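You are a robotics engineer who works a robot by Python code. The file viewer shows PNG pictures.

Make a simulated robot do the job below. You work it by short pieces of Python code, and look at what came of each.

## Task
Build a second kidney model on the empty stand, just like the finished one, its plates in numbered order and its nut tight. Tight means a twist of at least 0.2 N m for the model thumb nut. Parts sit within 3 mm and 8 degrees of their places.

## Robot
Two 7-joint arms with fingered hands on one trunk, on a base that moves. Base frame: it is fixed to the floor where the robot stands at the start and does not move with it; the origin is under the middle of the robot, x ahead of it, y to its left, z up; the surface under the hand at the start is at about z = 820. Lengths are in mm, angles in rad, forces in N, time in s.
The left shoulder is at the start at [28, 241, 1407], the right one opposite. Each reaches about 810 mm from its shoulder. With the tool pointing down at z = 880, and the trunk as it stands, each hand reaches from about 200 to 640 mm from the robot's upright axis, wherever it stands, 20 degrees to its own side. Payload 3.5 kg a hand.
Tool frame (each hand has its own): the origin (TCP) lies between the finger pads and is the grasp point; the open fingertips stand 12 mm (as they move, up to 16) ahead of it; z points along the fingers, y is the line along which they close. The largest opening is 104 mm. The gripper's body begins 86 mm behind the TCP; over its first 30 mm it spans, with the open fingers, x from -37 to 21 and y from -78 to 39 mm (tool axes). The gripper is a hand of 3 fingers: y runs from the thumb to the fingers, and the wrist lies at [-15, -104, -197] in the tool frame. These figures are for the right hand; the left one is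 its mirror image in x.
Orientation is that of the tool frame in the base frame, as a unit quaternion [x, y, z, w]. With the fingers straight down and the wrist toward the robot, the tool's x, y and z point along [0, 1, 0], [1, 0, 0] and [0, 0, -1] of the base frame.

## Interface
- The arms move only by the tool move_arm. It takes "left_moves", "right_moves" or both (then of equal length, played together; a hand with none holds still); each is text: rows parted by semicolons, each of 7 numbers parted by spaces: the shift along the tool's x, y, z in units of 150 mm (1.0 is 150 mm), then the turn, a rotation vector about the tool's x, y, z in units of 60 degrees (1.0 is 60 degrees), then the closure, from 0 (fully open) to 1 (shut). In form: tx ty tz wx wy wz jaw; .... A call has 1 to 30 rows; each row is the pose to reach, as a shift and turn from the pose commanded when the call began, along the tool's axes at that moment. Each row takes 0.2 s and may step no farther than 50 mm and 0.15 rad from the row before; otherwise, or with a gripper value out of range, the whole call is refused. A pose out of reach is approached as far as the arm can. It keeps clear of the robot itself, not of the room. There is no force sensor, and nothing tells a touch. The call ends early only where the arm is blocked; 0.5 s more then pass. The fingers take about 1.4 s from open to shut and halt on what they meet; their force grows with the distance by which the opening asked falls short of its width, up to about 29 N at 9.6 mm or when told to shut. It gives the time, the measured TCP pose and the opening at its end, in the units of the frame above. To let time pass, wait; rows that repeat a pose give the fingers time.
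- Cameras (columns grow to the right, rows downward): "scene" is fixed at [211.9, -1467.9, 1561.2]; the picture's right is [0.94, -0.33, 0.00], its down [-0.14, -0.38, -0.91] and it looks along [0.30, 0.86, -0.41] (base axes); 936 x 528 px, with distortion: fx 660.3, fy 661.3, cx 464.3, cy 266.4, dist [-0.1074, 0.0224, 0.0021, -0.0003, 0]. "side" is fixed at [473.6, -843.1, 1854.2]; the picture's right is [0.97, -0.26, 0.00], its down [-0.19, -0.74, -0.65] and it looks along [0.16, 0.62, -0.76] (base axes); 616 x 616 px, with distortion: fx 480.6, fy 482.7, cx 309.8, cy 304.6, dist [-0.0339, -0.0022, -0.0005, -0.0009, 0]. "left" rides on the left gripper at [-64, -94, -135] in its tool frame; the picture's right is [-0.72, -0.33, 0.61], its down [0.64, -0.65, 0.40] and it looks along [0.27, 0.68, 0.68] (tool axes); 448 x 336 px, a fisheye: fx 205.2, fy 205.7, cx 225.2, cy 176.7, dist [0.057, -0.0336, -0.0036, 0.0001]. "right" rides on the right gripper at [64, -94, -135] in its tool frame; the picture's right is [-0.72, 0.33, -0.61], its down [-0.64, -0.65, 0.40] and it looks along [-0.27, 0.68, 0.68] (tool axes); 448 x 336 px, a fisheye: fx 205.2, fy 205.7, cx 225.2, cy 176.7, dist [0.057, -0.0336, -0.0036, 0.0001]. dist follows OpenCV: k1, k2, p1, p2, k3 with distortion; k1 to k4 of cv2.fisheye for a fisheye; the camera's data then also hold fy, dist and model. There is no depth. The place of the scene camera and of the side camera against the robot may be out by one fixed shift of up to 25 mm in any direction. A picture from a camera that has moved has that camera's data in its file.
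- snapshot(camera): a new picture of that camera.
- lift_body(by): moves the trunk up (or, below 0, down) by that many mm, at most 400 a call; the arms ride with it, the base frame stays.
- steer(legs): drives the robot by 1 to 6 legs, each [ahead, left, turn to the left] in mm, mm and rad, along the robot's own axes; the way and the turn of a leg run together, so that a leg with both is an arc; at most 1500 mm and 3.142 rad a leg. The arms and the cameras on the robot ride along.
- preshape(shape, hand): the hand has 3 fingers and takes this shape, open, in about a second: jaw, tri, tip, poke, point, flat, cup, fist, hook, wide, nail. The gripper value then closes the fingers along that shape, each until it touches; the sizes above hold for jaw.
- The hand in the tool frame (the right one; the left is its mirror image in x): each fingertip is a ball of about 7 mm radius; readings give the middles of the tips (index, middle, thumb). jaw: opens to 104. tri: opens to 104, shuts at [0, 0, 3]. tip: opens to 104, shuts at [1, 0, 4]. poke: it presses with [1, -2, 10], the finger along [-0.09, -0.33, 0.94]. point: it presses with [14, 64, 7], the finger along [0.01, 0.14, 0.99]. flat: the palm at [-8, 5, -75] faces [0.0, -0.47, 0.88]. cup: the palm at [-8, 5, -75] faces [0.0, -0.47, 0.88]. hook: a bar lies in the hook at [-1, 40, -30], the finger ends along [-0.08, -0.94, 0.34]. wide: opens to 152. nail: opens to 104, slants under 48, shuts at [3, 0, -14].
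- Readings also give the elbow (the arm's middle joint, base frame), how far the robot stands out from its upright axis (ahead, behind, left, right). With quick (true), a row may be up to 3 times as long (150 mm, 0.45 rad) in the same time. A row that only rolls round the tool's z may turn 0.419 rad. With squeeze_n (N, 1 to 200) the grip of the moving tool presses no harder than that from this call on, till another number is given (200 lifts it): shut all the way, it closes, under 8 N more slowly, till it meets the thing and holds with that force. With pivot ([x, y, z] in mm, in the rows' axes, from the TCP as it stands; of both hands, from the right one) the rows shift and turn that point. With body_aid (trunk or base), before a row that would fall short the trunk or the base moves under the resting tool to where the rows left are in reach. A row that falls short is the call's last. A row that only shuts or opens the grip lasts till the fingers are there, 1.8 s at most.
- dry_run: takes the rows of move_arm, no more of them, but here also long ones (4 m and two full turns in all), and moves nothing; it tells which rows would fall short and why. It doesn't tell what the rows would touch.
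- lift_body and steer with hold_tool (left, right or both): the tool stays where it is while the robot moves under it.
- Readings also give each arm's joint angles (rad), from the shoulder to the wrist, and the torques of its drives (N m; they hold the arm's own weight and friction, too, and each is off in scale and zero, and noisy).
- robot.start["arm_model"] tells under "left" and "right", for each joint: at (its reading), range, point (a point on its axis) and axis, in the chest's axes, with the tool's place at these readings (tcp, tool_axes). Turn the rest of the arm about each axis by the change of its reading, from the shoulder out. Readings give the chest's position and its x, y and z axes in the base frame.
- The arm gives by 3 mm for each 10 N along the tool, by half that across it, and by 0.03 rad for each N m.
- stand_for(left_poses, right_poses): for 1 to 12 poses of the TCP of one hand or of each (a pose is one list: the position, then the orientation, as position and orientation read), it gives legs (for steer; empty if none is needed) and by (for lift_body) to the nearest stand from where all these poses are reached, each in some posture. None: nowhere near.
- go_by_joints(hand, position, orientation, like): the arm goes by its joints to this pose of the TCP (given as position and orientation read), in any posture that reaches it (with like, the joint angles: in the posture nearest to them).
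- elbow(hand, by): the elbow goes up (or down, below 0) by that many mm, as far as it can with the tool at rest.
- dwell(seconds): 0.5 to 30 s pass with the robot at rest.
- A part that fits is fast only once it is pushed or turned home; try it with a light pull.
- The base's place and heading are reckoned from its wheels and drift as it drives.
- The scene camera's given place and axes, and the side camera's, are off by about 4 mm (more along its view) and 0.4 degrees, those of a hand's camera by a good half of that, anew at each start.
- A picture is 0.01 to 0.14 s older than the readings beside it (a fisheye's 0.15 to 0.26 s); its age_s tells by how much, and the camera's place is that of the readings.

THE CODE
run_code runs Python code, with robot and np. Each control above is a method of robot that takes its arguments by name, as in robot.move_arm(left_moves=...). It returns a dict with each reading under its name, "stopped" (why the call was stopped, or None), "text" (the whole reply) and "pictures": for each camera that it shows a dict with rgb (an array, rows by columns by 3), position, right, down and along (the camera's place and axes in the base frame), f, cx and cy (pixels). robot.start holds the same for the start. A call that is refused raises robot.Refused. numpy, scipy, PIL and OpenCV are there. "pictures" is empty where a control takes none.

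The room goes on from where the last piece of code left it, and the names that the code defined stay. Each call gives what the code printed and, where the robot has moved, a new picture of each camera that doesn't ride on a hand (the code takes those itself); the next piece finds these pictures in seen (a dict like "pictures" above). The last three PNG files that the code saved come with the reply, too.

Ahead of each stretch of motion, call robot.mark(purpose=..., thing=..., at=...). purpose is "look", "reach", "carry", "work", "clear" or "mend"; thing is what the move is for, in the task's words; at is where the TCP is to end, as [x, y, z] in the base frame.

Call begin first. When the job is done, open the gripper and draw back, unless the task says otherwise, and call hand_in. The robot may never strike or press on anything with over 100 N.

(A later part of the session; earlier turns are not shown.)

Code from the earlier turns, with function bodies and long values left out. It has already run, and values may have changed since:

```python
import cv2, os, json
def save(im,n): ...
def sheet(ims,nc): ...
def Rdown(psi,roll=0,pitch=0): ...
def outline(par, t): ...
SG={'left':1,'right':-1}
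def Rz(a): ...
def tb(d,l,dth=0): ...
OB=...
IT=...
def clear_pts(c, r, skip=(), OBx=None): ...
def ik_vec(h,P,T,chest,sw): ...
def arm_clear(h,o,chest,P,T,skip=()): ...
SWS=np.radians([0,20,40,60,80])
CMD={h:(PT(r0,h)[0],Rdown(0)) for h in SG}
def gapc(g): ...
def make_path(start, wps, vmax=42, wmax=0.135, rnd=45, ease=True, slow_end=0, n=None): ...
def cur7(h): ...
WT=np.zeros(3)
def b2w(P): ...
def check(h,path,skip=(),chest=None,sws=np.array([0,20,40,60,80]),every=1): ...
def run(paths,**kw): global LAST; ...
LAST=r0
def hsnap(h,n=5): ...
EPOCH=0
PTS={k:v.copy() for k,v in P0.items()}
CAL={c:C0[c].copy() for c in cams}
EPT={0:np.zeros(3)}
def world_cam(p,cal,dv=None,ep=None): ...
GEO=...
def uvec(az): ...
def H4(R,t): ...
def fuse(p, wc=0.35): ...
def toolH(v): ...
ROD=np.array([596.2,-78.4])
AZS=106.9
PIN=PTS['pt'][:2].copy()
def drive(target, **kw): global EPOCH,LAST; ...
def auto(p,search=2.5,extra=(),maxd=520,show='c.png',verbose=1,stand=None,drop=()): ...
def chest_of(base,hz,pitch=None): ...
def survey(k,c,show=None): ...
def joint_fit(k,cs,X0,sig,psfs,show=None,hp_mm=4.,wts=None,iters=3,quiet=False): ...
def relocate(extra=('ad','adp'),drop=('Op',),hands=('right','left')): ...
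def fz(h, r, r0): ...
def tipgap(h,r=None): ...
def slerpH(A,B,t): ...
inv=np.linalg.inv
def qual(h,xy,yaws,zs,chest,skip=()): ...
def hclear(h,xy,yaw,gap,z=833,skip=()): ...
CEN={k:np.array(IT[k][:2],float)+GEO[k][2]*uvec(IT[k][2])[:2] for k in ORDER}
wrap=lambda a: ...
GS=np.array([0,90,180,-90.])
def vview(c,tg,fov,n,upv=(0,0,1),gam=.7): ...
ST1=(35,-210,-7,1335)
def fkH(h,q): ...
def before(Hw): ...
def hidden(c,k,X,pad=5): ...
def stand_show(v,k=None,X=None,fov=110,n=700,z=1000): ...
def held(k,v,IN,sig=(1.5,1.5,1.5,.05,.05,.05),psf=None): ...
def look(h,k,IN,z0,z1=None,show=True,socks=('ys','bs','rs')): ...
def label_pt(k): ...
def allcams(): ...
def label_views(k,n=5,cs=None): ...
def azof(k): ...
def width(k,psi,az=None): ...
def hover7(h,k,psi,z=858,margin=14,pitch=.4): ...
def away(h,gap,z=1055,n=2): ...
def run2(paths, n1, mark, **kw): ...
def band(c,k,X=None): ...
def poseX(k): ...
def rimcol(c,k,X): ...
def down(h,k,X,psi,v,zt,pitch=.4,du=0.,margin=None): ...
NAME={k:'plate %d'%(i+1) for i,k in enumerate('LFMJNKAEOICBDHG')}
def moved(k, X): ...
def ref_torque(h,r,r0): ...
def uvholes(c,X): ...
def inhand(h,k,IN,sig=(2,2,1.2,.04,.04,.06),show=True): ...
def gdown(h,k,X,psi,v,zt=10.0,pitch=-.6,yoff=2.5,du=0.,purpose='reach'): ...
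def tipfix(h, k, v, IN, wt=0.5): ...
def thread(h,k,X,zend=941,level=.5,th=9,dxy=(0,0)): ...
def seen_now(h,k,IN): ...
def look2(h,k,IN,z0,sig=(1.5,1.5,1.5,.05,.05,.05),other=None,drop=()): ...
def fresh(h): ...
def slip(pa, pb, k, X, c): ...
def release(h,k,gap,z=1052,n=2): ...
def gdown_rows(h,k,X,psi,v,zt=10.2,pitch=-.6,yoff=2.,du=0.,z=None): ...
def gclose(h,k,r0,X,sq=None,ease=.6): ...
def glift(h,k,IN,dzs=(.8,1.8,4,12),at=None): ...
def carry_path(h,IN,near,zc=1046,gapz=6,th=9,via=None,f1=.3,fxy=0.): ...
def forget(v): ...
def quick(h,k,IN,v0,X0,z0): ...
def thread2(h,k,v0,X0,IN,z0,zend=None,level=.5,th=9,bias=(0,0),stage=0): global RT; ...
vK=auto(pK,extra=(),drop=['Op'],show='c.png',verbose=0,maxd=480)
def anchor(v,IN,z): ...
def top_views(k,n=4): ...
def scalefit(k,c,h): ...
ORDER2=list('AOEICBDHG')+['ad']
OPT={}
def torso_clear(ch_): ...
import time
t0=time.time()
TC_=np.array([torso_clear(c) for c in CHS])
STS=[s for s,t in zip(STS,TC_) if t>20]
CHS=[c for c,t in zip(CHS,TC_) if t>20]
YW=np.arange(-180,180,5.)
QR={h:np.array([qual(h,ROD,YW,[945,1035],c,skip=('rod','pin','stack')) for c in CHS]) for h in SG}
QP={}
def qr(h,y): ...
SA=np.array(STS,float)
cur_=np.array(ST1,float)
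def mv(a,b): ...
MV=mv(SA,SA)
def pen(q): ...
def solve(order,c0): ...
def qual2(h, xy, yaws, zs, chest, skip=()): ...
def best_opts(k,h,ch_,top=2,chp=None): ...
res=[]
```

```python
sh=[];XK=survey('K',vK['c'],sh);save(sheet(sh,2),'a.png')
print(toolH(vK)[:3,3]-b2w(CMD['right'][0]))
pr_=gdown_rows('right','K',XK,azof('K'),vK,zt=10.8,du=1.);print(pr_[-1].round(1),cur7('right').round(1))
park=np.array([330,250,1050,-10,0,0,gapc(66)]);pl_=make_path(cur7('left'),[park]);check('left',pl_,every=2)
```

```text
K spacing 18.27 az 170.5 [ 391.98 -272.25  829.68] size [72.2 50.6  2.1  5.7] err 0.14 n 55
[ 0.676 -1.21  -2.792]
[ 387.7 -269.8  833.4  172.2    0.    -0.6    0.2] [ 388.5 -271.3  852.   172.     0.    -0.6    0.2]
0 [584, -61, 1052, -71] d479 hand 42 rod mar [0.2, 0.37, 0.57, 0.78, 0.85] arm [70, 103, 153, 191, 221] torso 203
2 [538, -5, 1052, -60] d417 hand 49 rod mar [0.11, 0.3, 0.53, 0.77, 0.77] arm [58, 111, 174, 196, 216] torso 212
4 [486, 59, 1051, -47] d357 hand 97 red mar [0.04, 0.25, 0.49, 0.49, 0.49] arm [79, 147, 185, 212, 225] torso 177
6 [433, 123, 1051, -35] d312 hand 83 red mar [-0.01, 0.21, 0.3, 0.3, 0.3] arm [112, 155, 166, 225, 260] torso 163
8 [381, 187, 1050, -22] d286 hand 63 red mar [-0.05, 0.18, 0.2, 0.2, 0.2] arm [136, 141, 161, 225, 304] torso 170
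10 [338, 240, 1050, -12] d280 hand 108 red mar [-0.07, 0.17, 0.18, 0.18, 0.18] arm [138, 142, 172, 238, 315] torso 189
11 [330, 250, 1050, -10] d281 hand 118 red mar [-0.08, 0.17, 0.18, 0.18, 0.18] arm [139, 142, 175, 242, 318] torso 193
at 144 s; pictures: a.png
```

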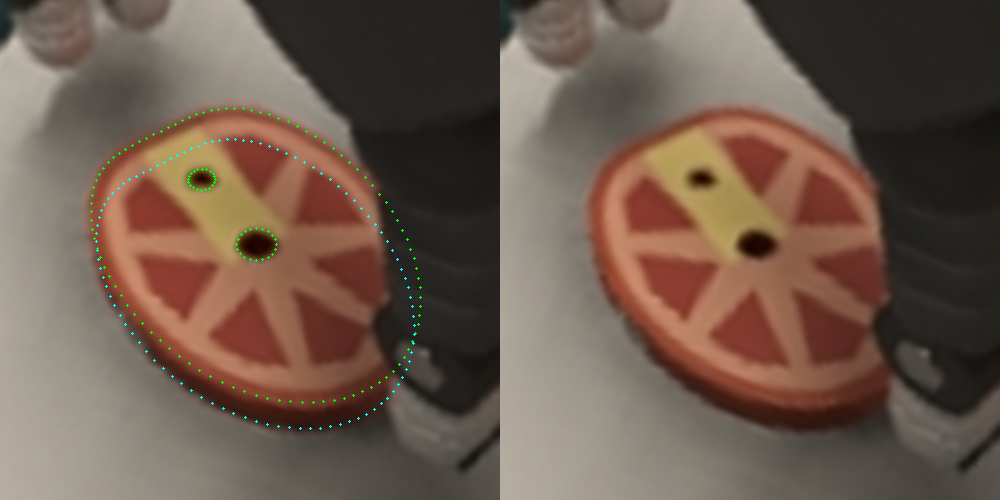

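```python
park=np.array([335,330,1045,-15,0,0,gapc(66)]);pl_=make_path(cur7('left'),[park]);check('left',pl_,every=4)
pr_[:,2]+=.4;pr_=np.vstack([[cur7('right')]*(len(pl_)-len(pr_)),pr_])
robot.mark(purpose='reach',thing='plate 6',at=[float(x) for x in pr_[-1,:3]]);r0=LAST
r=run({'left':pl_,'right':pr_});f_=fz('right',r,r0);print(f_)
ease=float(np.clip((f_[2]-3.)*.3,-.8,2));INK=gclose('right','K',r0,XK,None,ease=ease)
```

```text
0 [586, -60, 1052, -72] d482 hand 43 rod mar [0.21, 0.37, 0.57, 0.77, 0.85] arm [71, 104, 153, 191, 218] torso 202
4 [505, 65, 1050, -53] d388 hand 87 red mar [0.04, 0.25, 0.5, 0.63, 0.63] arm [77, 143, 189, 203, 216] torso 206
8 [420, 198, 1047, -34] d342 hand 44 red mar [-0.05, 0.19, 0.43, 0.43, 0.43] arm [134, 150, 170, 230, 282] torso 217
12 [341, 320, 1045, -16] d357 hand 147 red mar [-0.07, 0.18, 0.45, 0.49, 0.32] arm [153, 144, 180, 244, 317] torso 275
13 [335, 330, 1045, -15] d361 hand 155 table2 mar [-0.06, 0.18, 0.45, 0.51, 0.29] arm [153, 144, 182, 246, 318] torso 281
t146.8 left pos [ 332.8  330.9 1043.9] err [-2.2  0.9 -1.1] rot err [ 0.12 -0.34 -0.11] gap 65.6 swivel 66 q [-0.59, 0.99, 0.72, 2.01, 1.43, -1.16, -0.47] tips [[-6.0, 39.8, 3.7], [11.1, 40.2, 3.8], [0.1, -40.7, 3.0]]
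t146.8 right pos [ 389.6 -269.2  832.2] err [ 1.9  0.6 -1.6] rot err [ 0.19 -0.21 -0.29] gap 85.9 swivel 58 q [0.58, 0.48, -1.11, 1.51, 1.31, -1.62, -1.95] tips [[5.9, 48.9, 3.7], [-11.1, 48.6, 4.0], [-1.0, -50.1, 2.5]]
[-0.   0.5  0.2]
t148.1 right pos [ 389.4 -269.1  832. ] err [ 1.7  0.7 -1. ] rot err [ 0.19 -0.21 -0.29] gap 66.0 swivel 58 q [0.58, 0.48, -1.11, 1.51, 1.31, -1.62, -1.95] tips [[6.3, 37.1, 4.2], [-10.9, 37.2, 4.4], [0.4, -41.9, 3.1]]
force [-0.6  0.2  2.8] tip gap 65.1 fresh 66.1 length 66.53246757117145 width 50.60480700187352
shift [3.65 0.13 0.02] +- [0.11 0.06 0.14] turn [0.   0.   0.37] +- [0.   0.   0.08] rms [(2213, 0.31)]
in hand [-0.27  0.38  2.38] yaw -1.2 tilt [0.  0.6] | tips from rim [4.2, 4.9, 8.3] above top [-1.4 -1.6 -1.2] holes px [[216.7, 217.29], [223.77, 202.28]]
at 148 s; pictures: scene, side, a.png
```

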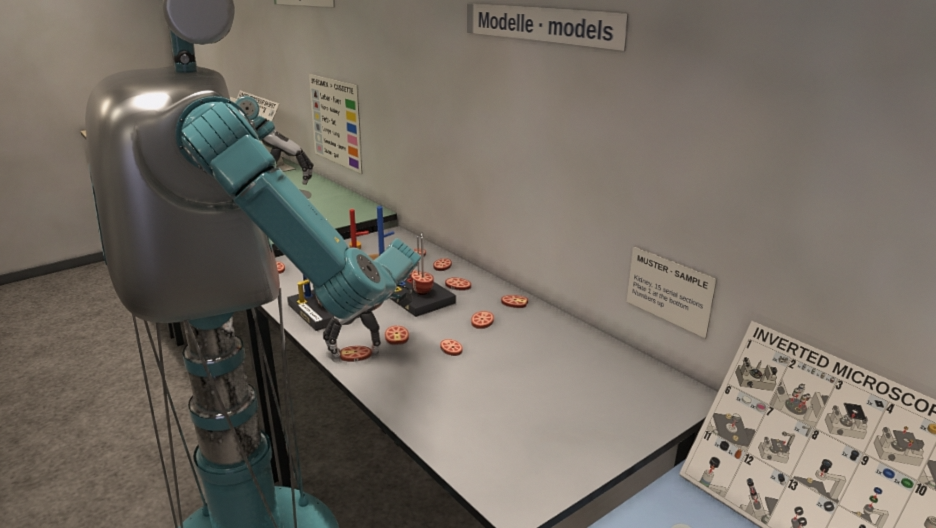

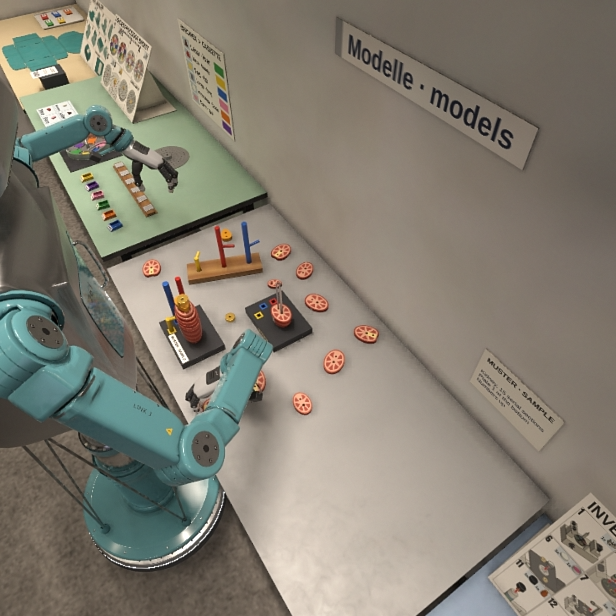

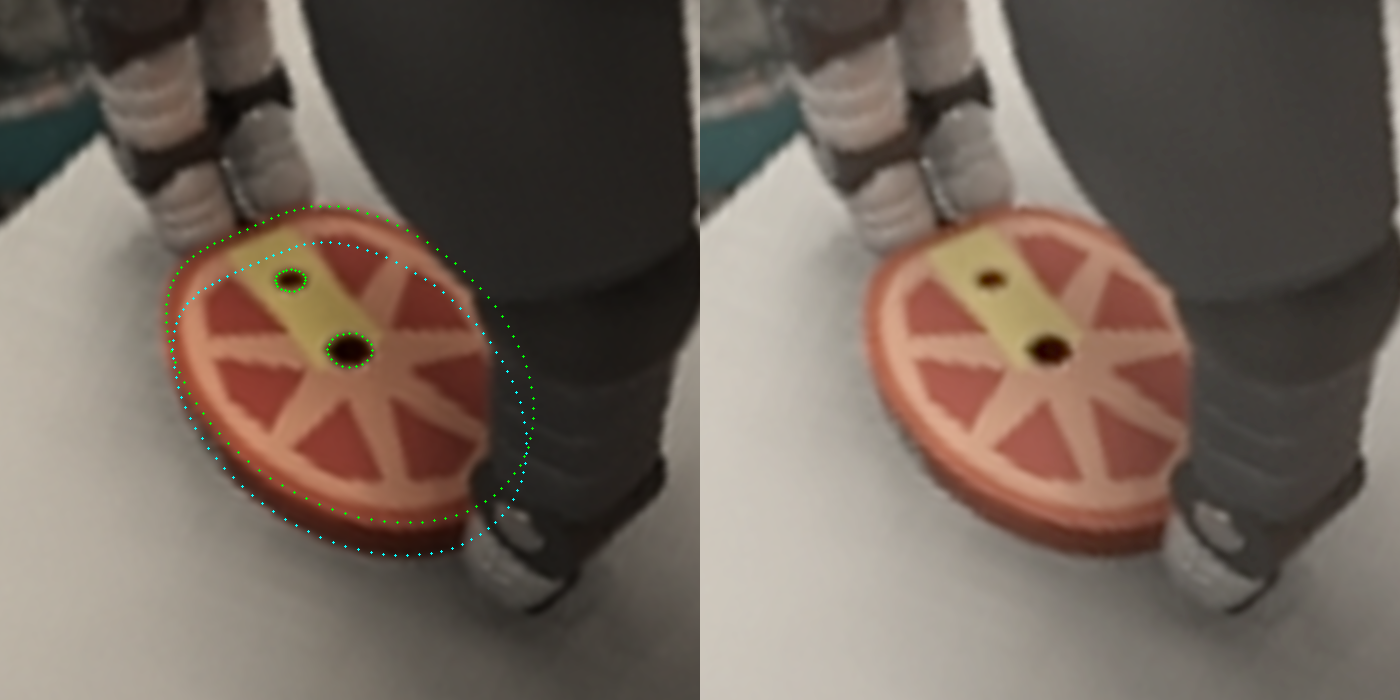

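```python
INK2=glift('right','K',INK,dzs=(.4,.8,1.2,2.4,6,14))
def sound(h,k,IN0,IN):
    t=np.c_[np.array(LAST[h+'_fingertips']),np.ones(3)]@inv(IN).T;ol=outline((0,0,0,GEO[k][0]/2,GEO[k][1]/2,GEO[k][2],GEO[k][3]),np.linspace(0,6.283,720));e=[np.linalg.norm(ol-q[:2],axis=1).min() for q in t]
    ok=8.5<(e[0]+e[1])/2+e[2]<12.6 and t[:,2].max()<.3 and np.abs(np.degrees(IN[:2,2])).max()<4.5 and np.linalg.norm(IN[:3,3]-IN0[:3,3])<4;print('sound' if ok else 'DOUBTFUL');return ok
def blend(A,B,f=.5): return slerpH(A,B,f)
if sound('right','K',INK,INK2):
    INK3=blend(INK,INK2,.6);pth,tgt=carry_path('right',INK3,107,fxy=.5,f1=.55);check('right',pth,every=3)
    r=run({'right':pth});print(tipgap('right'))
    v43,X43,IN43=look2('right','K',INK3,895)
```

```text
t149.7 right pos [ 387.7 -269.9  844.5] err [ 0.  -0.1 -2.5] rot err [ 0.18 -0.37 -0.2 ] gap 63.0 swivel 58 q [0.58, 0.5, -1.1, 1.56, 1.32, -1.65, -1.92] tips [[6.1, 36.3, 3.9], [-10.9, 36.1, 4.1], [-0.3, -40.4, 2.8]]
tip gap 62.6
shift [-0.12 -0.09 -0.01] +- [0.2  0.12 0.28] turn [-0.65  0.03 -0.13] +- [0.2  0.19 0.1 ] rms [(2215, 0.31)]
in hand [-0.36  0.26  2.4 ] yaw -1.3 tilt [0.7 0.6] | tips from rim [3.5, 3.9, 6.7] above top [-1.  -1.4 -0.9] holes px [[216.71, 217.47], [223.81, 202.47]]
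sound
0 [394, -264, 859, 170] d450 hand 93 table mar [-0.23, -0.08, 0.13, 0.37, 0.63] arm [151, 156, 168, 176, 185] torso 175
3 [439, -222, 945, 155] d440 hand 90 sample mar [-0.31, -0.11, 0.13, 0.39, 0.65] arm [155, 163, 190, 226, 231] torso 199
6 [491, -174, 1033, 138] d451 hand 119 snut mar [-0.26, -0.05, 0.19, 0.44, 0.69] arm [191, 201, 231, 250, 260] torso 208
9 [567, -103, 1046, 117] d510 hand 34 rod mar [0.07, 0.23, 0.42, 0.62, 0.71] arm [203, 215, 222, 231, 240] torso 183
12 [596, -77, 1025, 109] d537 hand 8 rod mar [0.17, 0.33, 0.45, 0.55, 0.59] arm [188, 193, 199, 206, 214] torso 166
t152.7 right pos [ 594.4  -76.9 1024. ] err [-1.2 -0.3 -1. ] rot err [ 0.36  0.03 -0.06] gap 63.4 swivel 42 q [1.06, 0.07, -0.81, 1.0, 1.29, -1.44, -1.07] tips [[6.1, 36.3, 3.9], [-10.9, 36.1, 4.1], [-0.3, -40.4, 2.8]]
62.6
ZT 829.66+-0.57 rms 0.54 rod [ 597.37  -78.92 1004.86] az 107.9 sp 18.04 stand z 844.46 cal {'l': [1.8, -2.0, 4.7], 'r': [-0.1, -0.4, 0.7]}
51 right dv [0.07 0.46 0.48] [ 0.07  0.03 -0.05] n 4 0 7 rms 1.31 {}
epochs {2: ([0.8, -1.7], 0.06), 3: ([1.7, -1.4], -0.13)}
shift [-0.28 -0.19  0.15] +- [0.21 0.12 0.29] turn [-1.13 -0.06 -0.26] +- [0.21 0.21 0.11] rms [(2101, 0.61)]
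in hand [-0.51  0.02  2.24] tilt in hand [1.5 0.6] | hole - rod [-0.16 -0.37] z top 1022.8 turn [ 0.69 -1.02 -0.42] tool-cmd [-0.39 -0.16 -0.01]
mid hole - rod [-0.08 -0.31] pin hole - pin [ 0.14 -0.25 22.88]
at 153 s; pictures: scene, side, b.png, a.png
```

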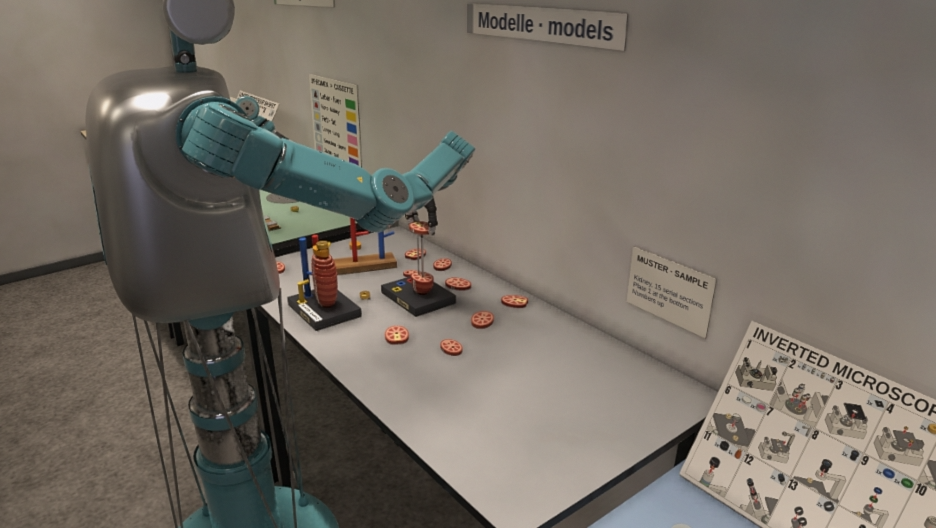

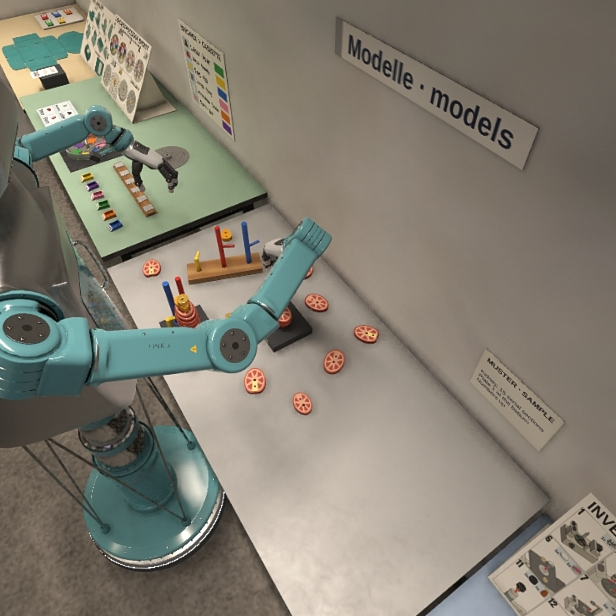

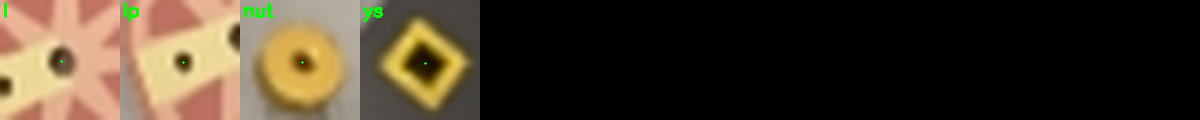

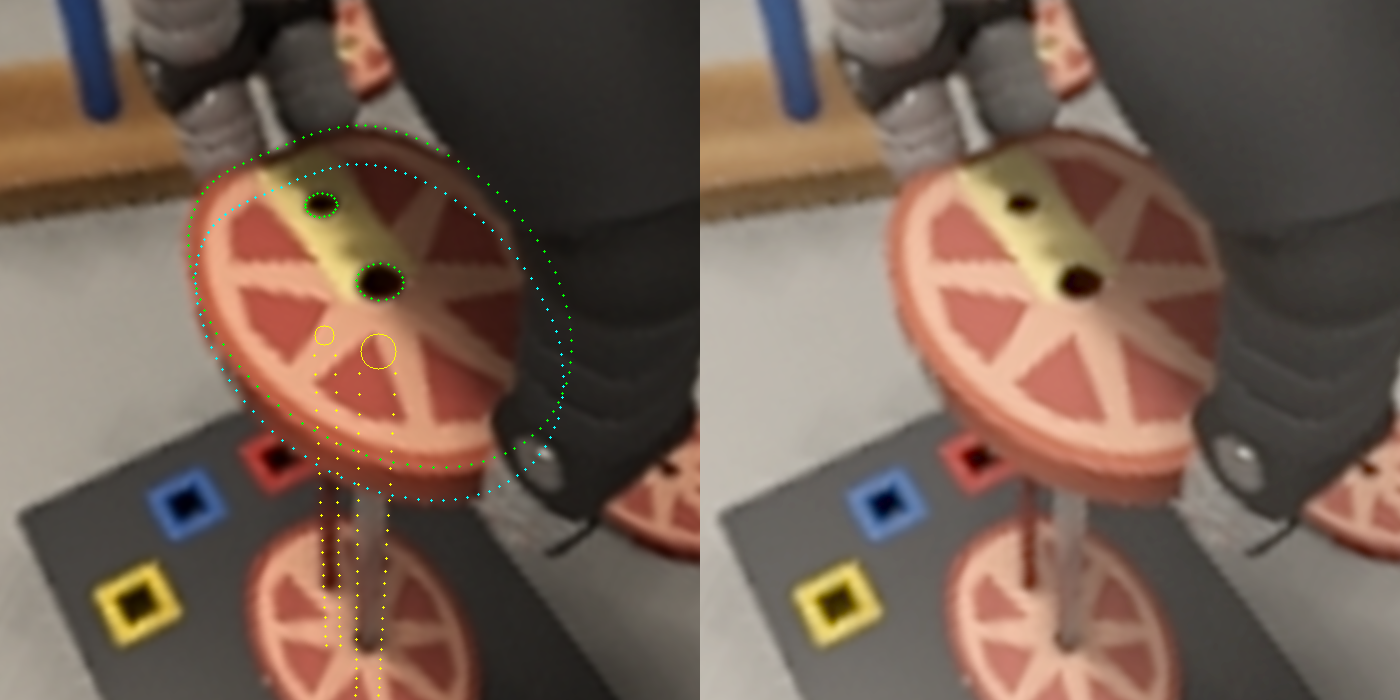

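```python
forget(v43) if False else None
X43b,IN43b=anchor(v43,IN43,1.4)
ok=thread2('right','K',v43,X43b,IN43b,895)
```

```text
anchored [-0.12 -0.55  1.4 ] hole - rod [-0.34 -1.04]
t153.9 right pos [ 596.2  -74.8 1012.5] err [ 0.2  0.7 -0.5] rot err [ 0.2  -0.22 -0.01] gap 63.5 swivel 42 q [1.06, 0.05, -0.82, 0.95, 1.29, -1.42, -1.1] tips [[6.1, 36.3, 3.9], [-10.9, 36.1, 4.1], [-0.3, -40.4, 2.8]]
force [ 0.3 -0.4  0.5]
slip (array([ 0.03, -0.08]), np.float64(0.99)) hole - rod [0.84 0.07] pin hole - pin [ 0.9   0.04 11.46] tool-cmd [ 0.4 -0.1 -0.2]
t155.2 right pos [595.2 -75.3 994.9] err [-0.2  0.3 -1.4] rot err [ 0.56 -0.05 -0.06] gap 63.5 swivel 41 q [1.04, 0.04, -0.82, 0.9, 1.29, -1.4, -1.15] tips [[6.1, 36.3, 3.9], [-10.9, 36.1, 4.1], [-0.3, -40.4, 2.8]]
force [ 0.8 -0.  -0.2]
slip (array([-0.  ,  0.04]), np.float64(0.89)) hole - rod [0.23 0.33] pin hole - pin [ 0.25  0.32 -5.4 ] tool-cmd [ 0.4  0.1 -0.3]
t156.5 right pos [596.  -74.2 939.8] err [ 0.6  1.4 -0. ] rot err [ 0.43  0.05 -0.05] gap 63.6 swivel 40 q [1.01, -0.03, -0.82, 0.69, 1.28, -1.3, -1.32] tips [[6.1, 36.3, 3.9], [-10.9, 36.1, 4.1], [-0.3, -40.4, 2.8]]
force [ 0.3 -1.   1. ] 62.6
slip (array([-0.05,  0.11]), np.float64(0.79))
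at 157 s; pictures: scene, side, a.png
```

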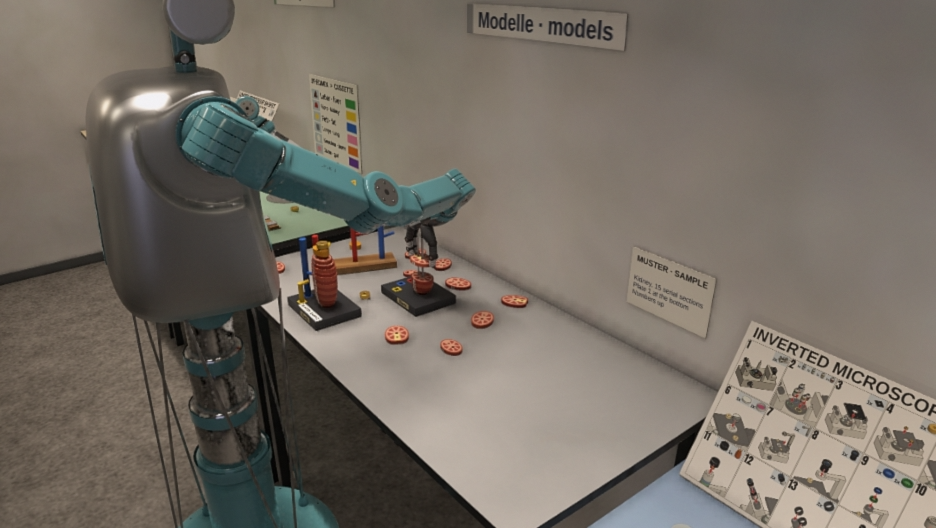

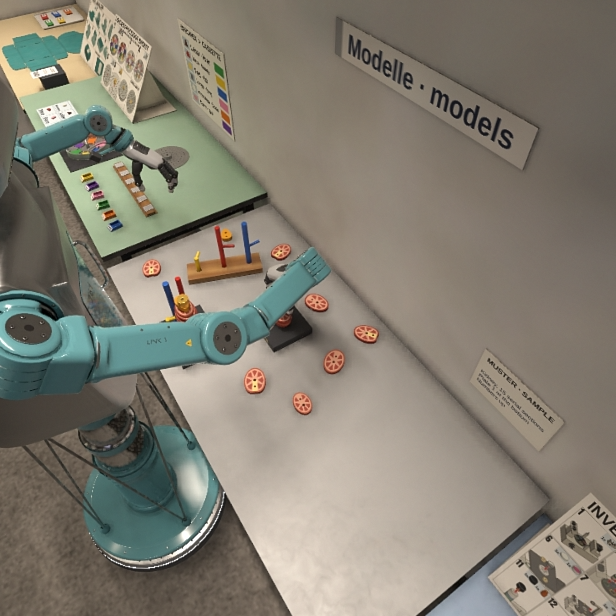

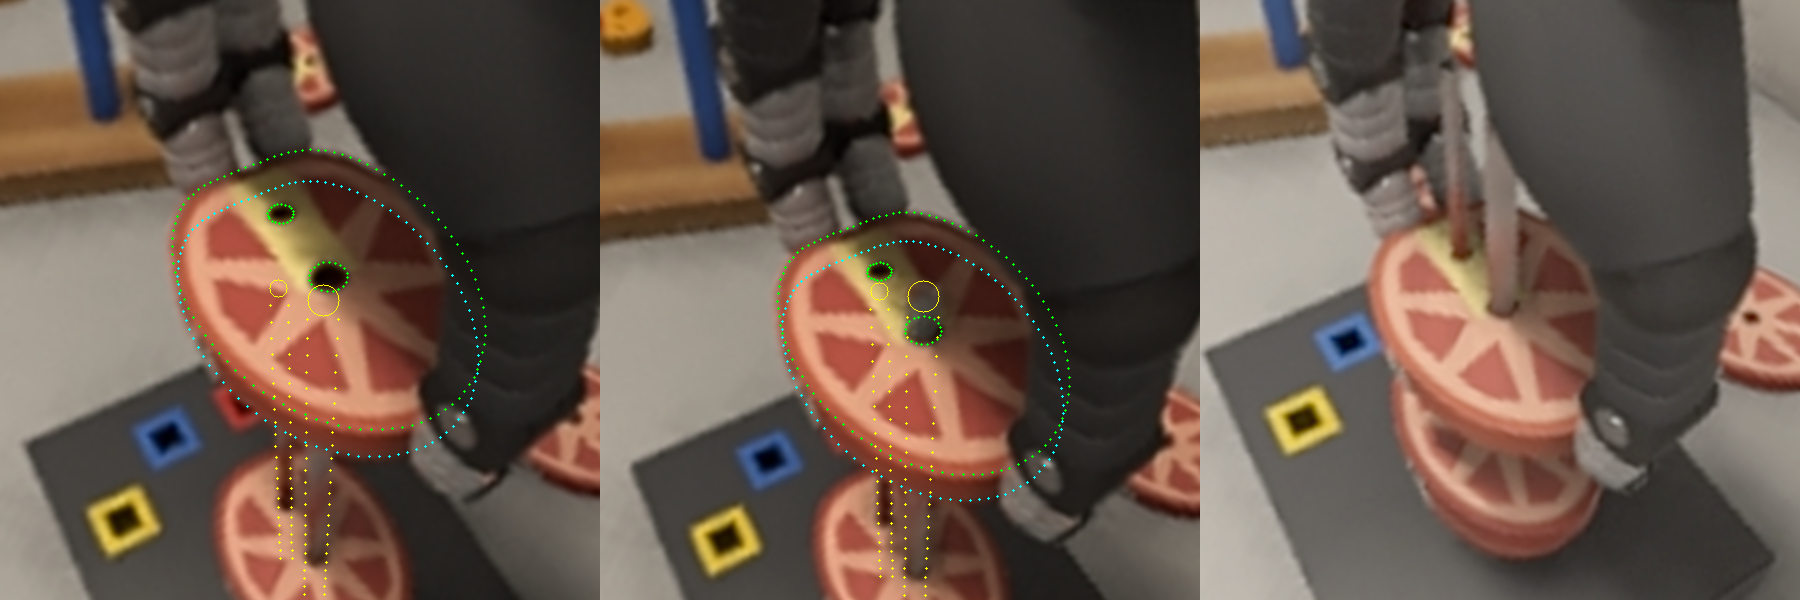

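```python
import time, inspect
print(cur7('right').round(2),cur7('left').round(2))
print({k:np.round(v,1).tolist() for k,v in GEO.items()})
print(OB)
```

```text
[595.4  -75.56 939.85 109.64   1.23  -0.48   1.  ] [ 335.    330.   1045.    -15.      0.      0.      0.37]
{'L': [35.5, 24.5, 9.0, 0.0], 'F': [51.6, 37.8, 7.1, 0.0], 'M': [59.7, 41.9, 4.8, 0.0], 'J': [66.6, 45.8, 4.7, 0.0], 'N': [68.8, 47.5, 3.1, 2.3], 'K': [72.2, 50.6, 2.1, 5.7], 'A': [72.0, 52.0, 1.5, 8.5], 'E': [74.0, 53.5, 1.5, 8.0], 'O': [73.5, 53.0, 1.3, 9.0], 'I': [75.2, 53.8, 1.6, 4.9], 'C': [72.0, 52.0, 1.8, 0.0], 'B': [71.5, 51.0, 4.2, 0.0], 'D': [66.0, 47.0, 5.3, 0.0], 'H': [60.0, 42.0, 7.2, 0.0], 'G': [41.0, 30.0, 7.7, 0.0], 'Fu': [51.6, 37.8, 7.8, 0.0], 'ad': [46, 36, 6, 0]}
{'sample': ((359, -66, 850), (359, -66, 950), 39), 'snut': ((360, -67, 960), (360, -67, 985), 27), 'sred': ((354.5, 12, 844), (354.5, 12, 989), 9), 'sblue': ((324, 3, 844), (324, 3, 989), 10), 'syel': ((306, -26, 844), (310, -27, 895), 9), 'rod': ((np.float64(596.6796332429196), np.float64(-79.52865111093462), 844), (np.float64(596.6796332429196), np.float64(-79.52865111093462), 1004), 4), 'pin': ((np.float64(591.1613605638286), np.float64(-62.35342480280018), 844), (np.float64(591.1613605638286), np.float64(-62.35342480280018), 989), 3), 'blue': ((552, 181, 844), (552, 181, 984), 9), 'blue2': ((552, 181, 908), (588, 188, 908), 5), 'red': ((477, 182, 844), (477, 182, 985), 8), 'red2': ((477, 182, 925), (514, 169, 925), 5), 'yel': ((400, 183, 844), (400, 183, 890), 7), 'yel2': ((400, 183, 890), (420, 183, 895), 12), 'stack': ((np.float64(596.6642575742113), np.float64(-76.96826098605044), 850), (np.float64(596.6642575742113), np.float64(-76.96826098605044), 925), 37)}
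at 157 s; pictures: none, as the robot has not moved
```

```python
r=release('right','K',86)
p=fuse(hsnap('right'));c=world_cam(p,CAL['right'],None,EPT[EPOCH])
save(sheet([vview(c,np.r_[ROD,890],130,700),vview(c,np.r_[ROD,990],130,700)],2),'a.png')
```

```text
t159.2 right pos [ 596.1  -77.4 1051.4] err [ 0.7 -1.8 -0.6] rot err [ 0.45 -0.07 -0.05] gap 87.6 swivel 43 q [1.11, 0.07, -0.82, 1.02, 1.33, -1.48, -1.03] tips [[5.3, 50.5, 4.9], [-10.2, 50.3, 3.7], [-0.2, -50.3, 3.4]]
at 159 s; pictures: scene, side, a.png
```

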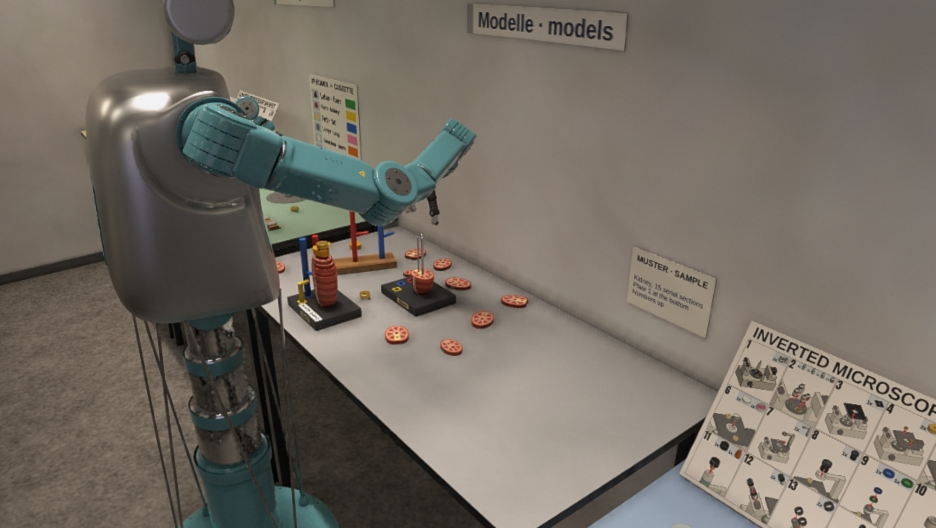

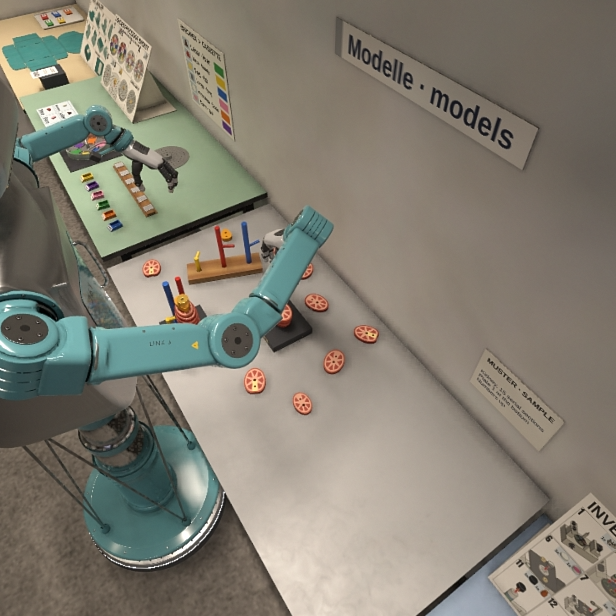

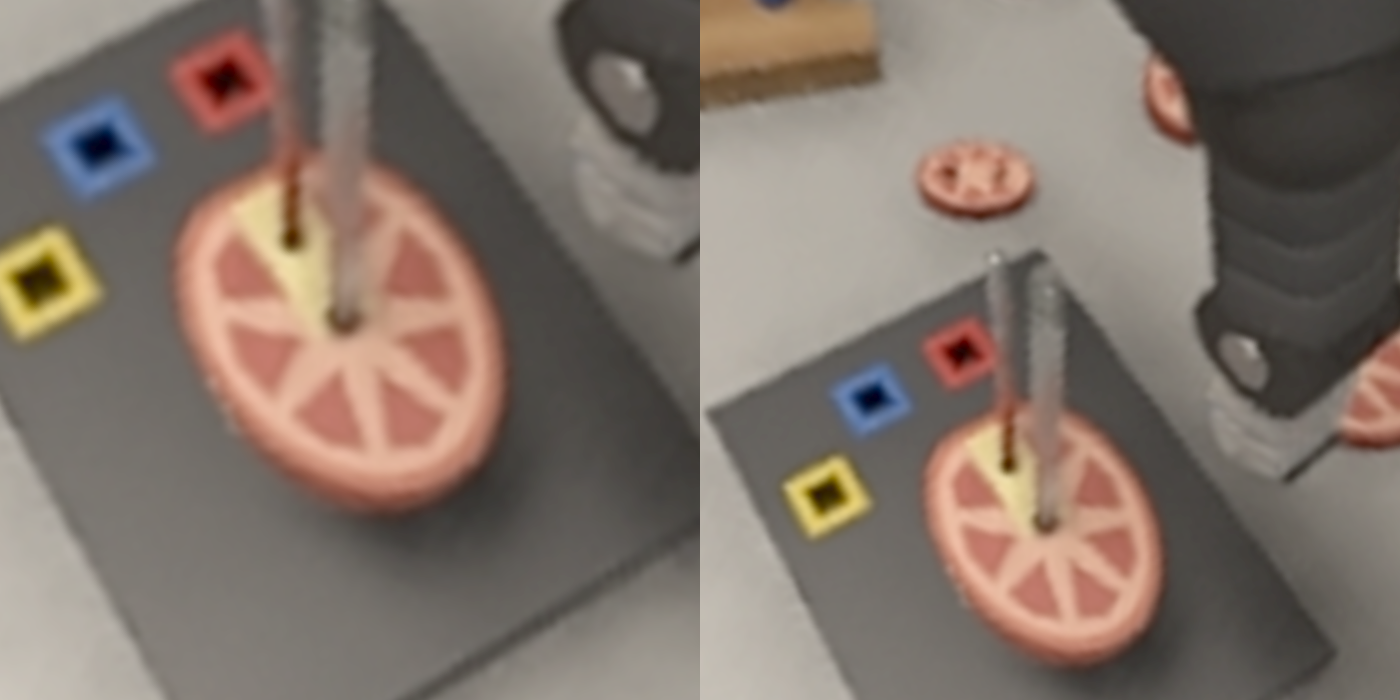

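```python
v=auto(p,extra=('ys','bs','rs'),drop=['Op'],stand=dict(z0=910,z1=1000,tip=True),show='b.png',maxd=440)
X=joint_fit('K',[v['c']],H4(Rz(np.radians(AZS)),[*ROD,898.4]),[3,3,6,.03,.03,.05],[.6]);print(X[:3,3].round(2),ROD,PIN)
print(LAST['robot x, y, heading'],LAST['chest position'],WT)
for d in(35,):
  for l in(-330,-290,-250,-210,-170):
    for deg in(13,23,33,43):
      for hz in(1335,1380):
        o=best_opts('A','right',chest_of(tb(d,l,deg),hz),top=1)
        if o and o[0][0]<2.2: print(d,l,deg,hz,o)
print(OPT['A','right'])
```

```text
tip [ 0.31 -1.32] 0.76
ZT 829.73+-0.57 rms 0.62 rod [ 597.25  -78.99 1004.93] az 107.9 sp 18.04 stand z 844.55 cal {'l': [1.7, -2.0, 4.6], 'r': [-0.1, -0.3, 0.7]}
54 right dv [ 0.62 -1.19 -1.99] [-0.26 -0.1  -0.07] n 5 1 10 rms 2.40 {'I': [1.8, -0.0], 'Ip': [1.9, -0.1], 'nut': [0.3, 0.7]}
epochs {2: ([0.8, -1.7], 0.05), 3: ([1.6, -1.4], -0.14)}
shift [-0.99  0.2   2.74] +- [0.34 0.19 0.97] turn [ 0.16 -0.17  0.11] +- [0.67 0.67 0.18] rms [(1012, 0.79)]
[597.36 -79.99 901.14] [597.247 -78.987] [591.709 -61.815]
[96.8, -184.9, 0.199] [115.1, -183.9, 1335.1] [ 1.58  -1.443 -0.002]
35 -330 43 1335 [(0.83, 0, -8, -42, 99, 17, 1.2, 1.2)]
35 -290 33 1335 [(0.94, 0, 0, -34, 107, 10, 1.1, 1.2)]
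35 -290 43 1335 [(0.84, 0, -8, -42, 99, 17, 1.2, 1.2)]
35 -290 43 1380 [(1.0, 0, 0, -34, 107, 10, 0.9, 1.2)]
35 -250 33 1335 [(0.85, 0, -8, -42, 99, 17, 1.0, 1.2)]
35 -250 43 1335 [(0.85, 0, -8, -42, 99, 17, 1.2, 1.2)]
35 -250 43 1380 [(0.97, 0, 0, -34, 107, 10, 1.2, 1.2)]
35 -210 33 1335 [(0.86, 0, -8, -42, 99, 17, 1.2, 1.2)]
35 -210 43 1335 [(0.87, 0, -8, -42, 99, 17, 1.2, 1.2)]
35 -210 43 1380 [(0.88, 0, -8, -42, 99, 17, 1.1, 1.2)]
35 -170 33 1335 [(0.87, 0, -8, -42, 99, 17, 1.2, 1.2)]
35 -170 43 1335 [(0.88, 0, -8, -42, 99, 17, 1.2, 1.2)]
35 -170 43 1380 [(0.9, 0, -8, -42, 99, 17, 1.2, 1.2)]
[(np.float64(0.0), 0, -34.72900447423231, 107.8804816498008, np.float64(10.84471999540267)), (np.float64(0.0), -8, -42.72900447423231, 99.8804816498008, np.float64(17.034041180092345)), (np.float64(0.0), -15, -49.72900447423231, 92.8804816498008, np.float64(15.204484099597607)), (np.float64(90.0), 15, 70.27099552576769, -147.1195183501992, np.float64(9.115917191695871)), (np.float64(90.0), 22, 77.27099552576772, -140.1195183501992, np.float64(13.367922739157166)), (np.float64(90.0), 30, 85.27099552576772, -132.1195183501992, np.float64(18.9382993482144))]
at 159 s; pictures: b.png
```

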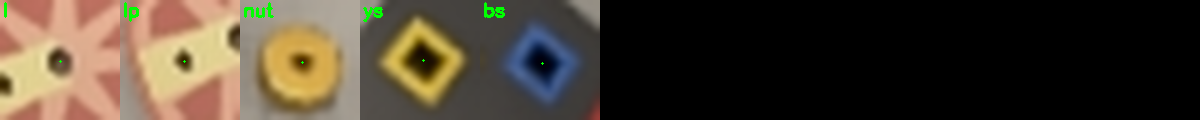

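```python
ST2=tb(35,-210,33)
H7_=hover7('right','A',-42.7,z=852,pitch=-.6)
robot.mark(purpose='reach',thing=NAME['A'],at=[float(x) for x in H7_[:2]]+[832.])
r=drive(np.array(ST2),hold_tool='right')
print(NAME)
out=relocate()
```

```text
leg [-0.2 -2.2] 0.697 base [98.2, -188.8, 0.893] target [  98.839 -188.562    0.894] None
t165.2 left pos [ -54.6  358.4 1044.8] err [0. 0. 0.] rot err [ 0.35 -0.09  0.07] gap 65.6 swivel 66 q [-0.59, 0.99, 0.72, 2.01, 1.43, -1.16, -0.46] tips [[-6.0, 39.8, 3.7], [11.1, 40.2, 3.8], [0.1, -40.7, 3.0]]
t165.2 right pos [ 594.6  -76.8 1052.5] err [-0.8 -1.2  0.5] rot err [ 0.24 -0.22 -0.05] gap 87.6 swivel 66 q [0.27, 1.1, -0.2, 1.94, 1.54, -1.23, -0.61] tips [[5.3, 50.5, 4.9], [-10.2, 50.3, 3.7], [-0.2, -50.3, 3.4]]
{'L': 'plate 1', 'F': 'plate 2', 'M': 'plate 3', 'J': 'plate 4', 'N': 'plate 5', 'K': 'plate 6', 'A': 'plate 7', 'E': 'plate 9', 'O': 'plate 8', 'I': 'plate 10', 'C': 'plate 11', 'B': 'plate 12', 'D': 'plate 13', 'H': 'plate 14', 'G': 'plate 15', 'ad': 'adrenal gland'}
right coarse [1. 2.] 0.11
left no plates
at 165 s; pictures: scene, side, r.png
```

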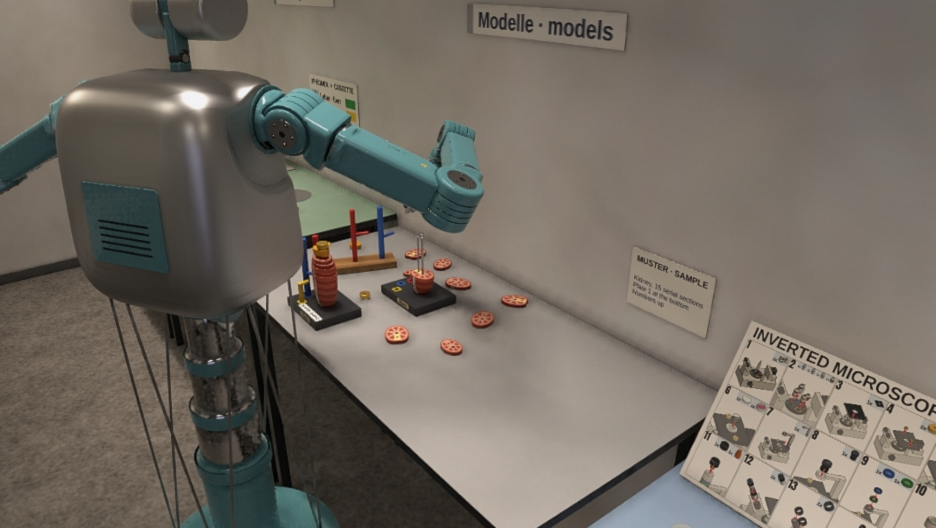

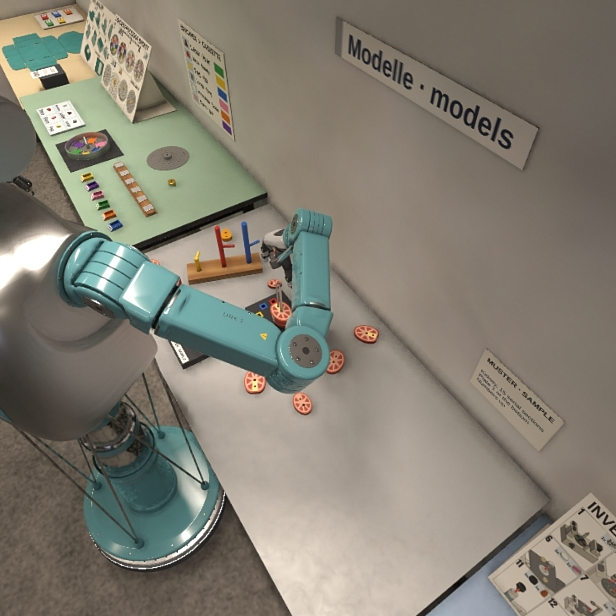

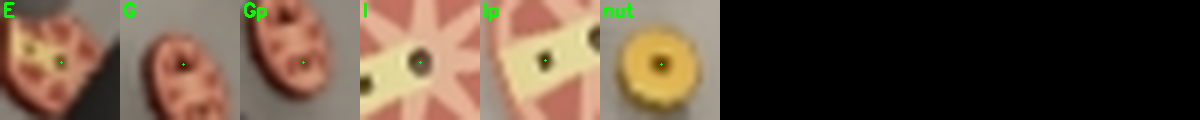

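```python
p=out['right']['p'];forget(out['right']);EPT[EPOCH]=EPT[3].copy()
v=auto(p,search=3.5,extra=('ys','bs','rs'),drop=['Op','E','Ep','G','Gp'],stand=dict(z0=910,z1=1000,tip=True),show='b.png',maxd=440)
save(stand_show(v,z=960,fov=160),'a.png');print(WT)
H7_=hover7('right','A',-42.7,z=852,pitch=-.6);w0=cur7('right')
a=w0.copy();a[:2]=w0[:2]+(H7_[:2]-w0[:2])*.45;a[2]=1035;a[3]=w0[3]+(H7_[3]-w0[3])*.5;a[6]=H7_[6]
b=H7_.copy();b[2]=905
path=make_path(w0,[a,b,H7_],rnd=60,slow_end=3);check('right',path)
```

```text
tip [-0.05 -0.62] 0.51
ZT 829.75+-0.57 rms 0.62 rod [ 597.25  -78.99 1004.96] az 107.9 sp 18.04 stand z 844.58 cal {'l': [1.7, -2.0, 4.6], 'r': [-0.1, -0.3, 0.7]}
56 right dv [ 0.   -0.   -0.47] [ 0.   -0.01  0.  ] n 5 0 9 rms 0.35 {}
epochs {3: ([1.6, -1.4], -0.14), 4: ([2.1, -4.1], 0.07)}
[ 2.139 -4.142  0.001]
0 [599, -77, 1051, 107] d375 hand 53 rod mar [-0.11, 0.13, 0.41, 0.57, 0.57] arm [141, 176, 211, 209, 205] torso 250
1 [607, -80, 1050, 101] d370 hand 50 rod mar [-0.07, 0.17, 0.44, 0.55, 0.55] arm [143, 174, 213, 214, 210] torso 246
2 [617, -83, 1048, 93] d364 hand 49 rod mar [-0.02, 0.21, 0.48, 0.53, 0.53] arm [144, 171, 211, 220, 216] torso 241
3 [626, -87, 1047, 85] d359 hand 51 rod mar [0.03, 0.25, 0.5, 0.5, 0.5] arm [144, 169, 209, 226, 222] torso 238
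4 [636, -90, 1045, 78] d354 hand 58 rod mar [0.08, 0.29, 0.48, 0.48, 0.48] arm [144, 167, 207, 232, 228] torso 236
5 [646, -94, 1043, 70] d349 hand 67 rod mar [0.13, 0.32, 0.46, 0.46, 0.46] arm [144, 165, 205, 233, 232] torso 236
6 [656, -97, 1041, 62] d346 hand 71 rod mar [0.17, 0.34, 0.44, 0.44, 0.44] arm [143, 163, 203, 232, 236] torso 238
7 [666, -101, 1040, 54] d344 hand 72 rod mar [0.21, 0.36, 0.43, 0.43, 0.43] arm [142, 161, 202, 229, 238] torso 242
8 [676, -105, 1038, 47] d343 hand 73 rod mar [0.25, 0.37, 0.43, 0.43, 0.43] arm [140, 160, 201, 226, 239] torso 249
9 [686, -108, 1035, 39] d344 hand 75 rod mar [0.28, 0.38, 0.44, 0.44, 0.44] arm [138, 160, 200, 221, 235] torso 258
10 [696, -112, 1029, 31] d348 hand 76 rod mar [0.32, 0.39, 0.46, 0.46, 0.46] arm [136, 159, 199, 213, 226] torso 263
11 [708, -116, 1018, 23] d357 hand 75 wall mar [0.37, 0.41, 0.49, 0.49, 0.49] arm [134, 158, 187, 201, 214] torso 265
12 [720, -121, 1005, 16] d369 hand 65 wall mar [0.42, 0.43, 0.49, 0.54, 0.54] arm [132, 157, 174, 187, 200] torso 267
13 [732, -125, 992, 8] d383 hand 56 wall mar [0.46, 0.44, 0.47, 0.56, 0.61] arm [130, 147, 160, 173, 185] torso 270
14 [744, -129, 978, 0] d399 hand 47 wall mar [0.49, 0.44, 0.46, 0.52, 0.64] arm [124, 134, 145, 158, 170] torso 273
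15 [756, -134, 965, -7] d418 hand 39 wall mar [0.51, 0.45, 0.44, 0.49, 0.59] arm [111, 120, 132, 144, 156] torso 274
16 [768, -138, 952, -15] d438 hand 32 wall mar [0.52, 0.44, 0.42, 0.46, 0.56] arm [99, 108, 119, 131, 143] torso 268
17 [780, -142, 939, -23] d459 hand 25 wall mar [0.53, 0.44, 0.41, 0.44, 0.53] arm [89, 97, 108, 120, 131] torso 262
18 [792, -147, 926, -31] d483 hand 20 wall mar [0.53, 0.44, 0.4, 0.43, 0.52] arm [80, 90, 101, 112, 122] torso 255
19 [804, -151, 909, -38] d509 hand 16 wall mar [0.54, 0.45, 0.42, 0.44, 0.52] arm [71, 85, 94, 104, 113] torso 245
20 [811, -154, 877, -43] d534 hand 13 wall mar [0.62, 0.54, 0.51, 0.53, 0.59] arm [59, 72, 80, 88, 96] torso 230
21 [811, -154, 857, -43] d545 hand 13 wall mar [0.63, 0.61, 0.58, 0.59, 0.65] arm [51, 63, 70, 77, 84] torso 222
22 [811, -154, 852, -43] d547 hand 13 wall mar [0.63, 0.63, 0.6, 0.61, 0.67] arm [49, 61, 68, 75, 81] torso 219
at 165 s; pictures: b.png, a.png
```

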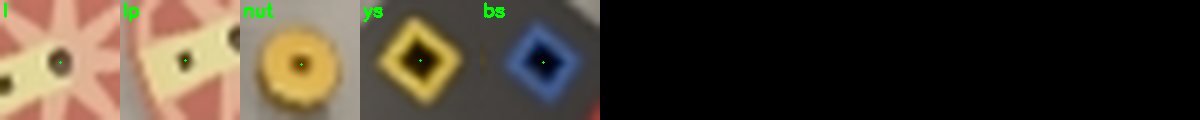

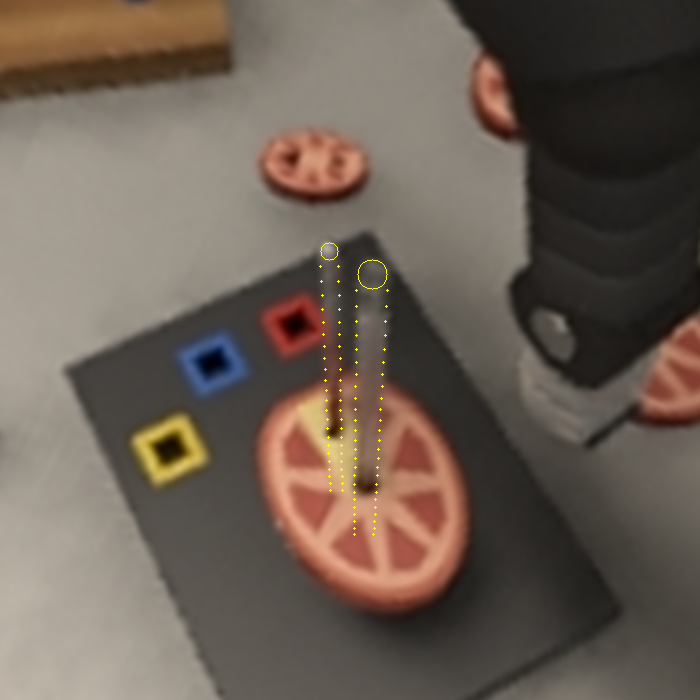

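```python
r=run({'right':path})
v=auto(fuse(hsnap('right')),drop=['Op']);sh=[];X=survey('A',v['c'],sh);print(rimcol(v['c'],'A',X));save(sheet(sh+[cv2.resize(v['c']['rgb'],(667,500))],3),'a.png')
```

```text
t170.1 right pos [ 811.8 -153.9  852. ] err [ 1.  -0.2  0. ] rot err [ 0.38 -0.07 -0.05] gap 87.6 swivel 35 q [0.58, 0.48, -0.22, 0.9, -0.13, -1.4, 1.61] tips [[5.3, 50.5, 4.9], [-10.2, 50.3, 3.7], [-0.2, -50.3, 3.4]]
ZT 829.60+-0.56 rms 0.62 rod [ 597.41  -79.06 1004.9 ] az 107.9 sp 18.05 stand z 844.42 cal {'l': [1.7, -1.9, 4.6], 'r': [0.1, -0.3, 0.7]}
57 right dv [-0.08 -0.34  1.47] [-0.06  0.14 -0.03] n 4 0 0 rms 0.53 {}
epochs {3: ([1.6, -1.7], -0.14), 4: ([2.2, -3.3], -0.13)}
A spacing 18.05 az -36.9 [ 810.72 -157.02  829.6 ] size [71.8 50.6  1.8  8. ] err 0.10 n 38
(array([39., 12.,  8.], dtype=float32), np.float32(0.3), np.float32(0.2), 4.3)
at 170 s; pictures: scene, side, c.png
```

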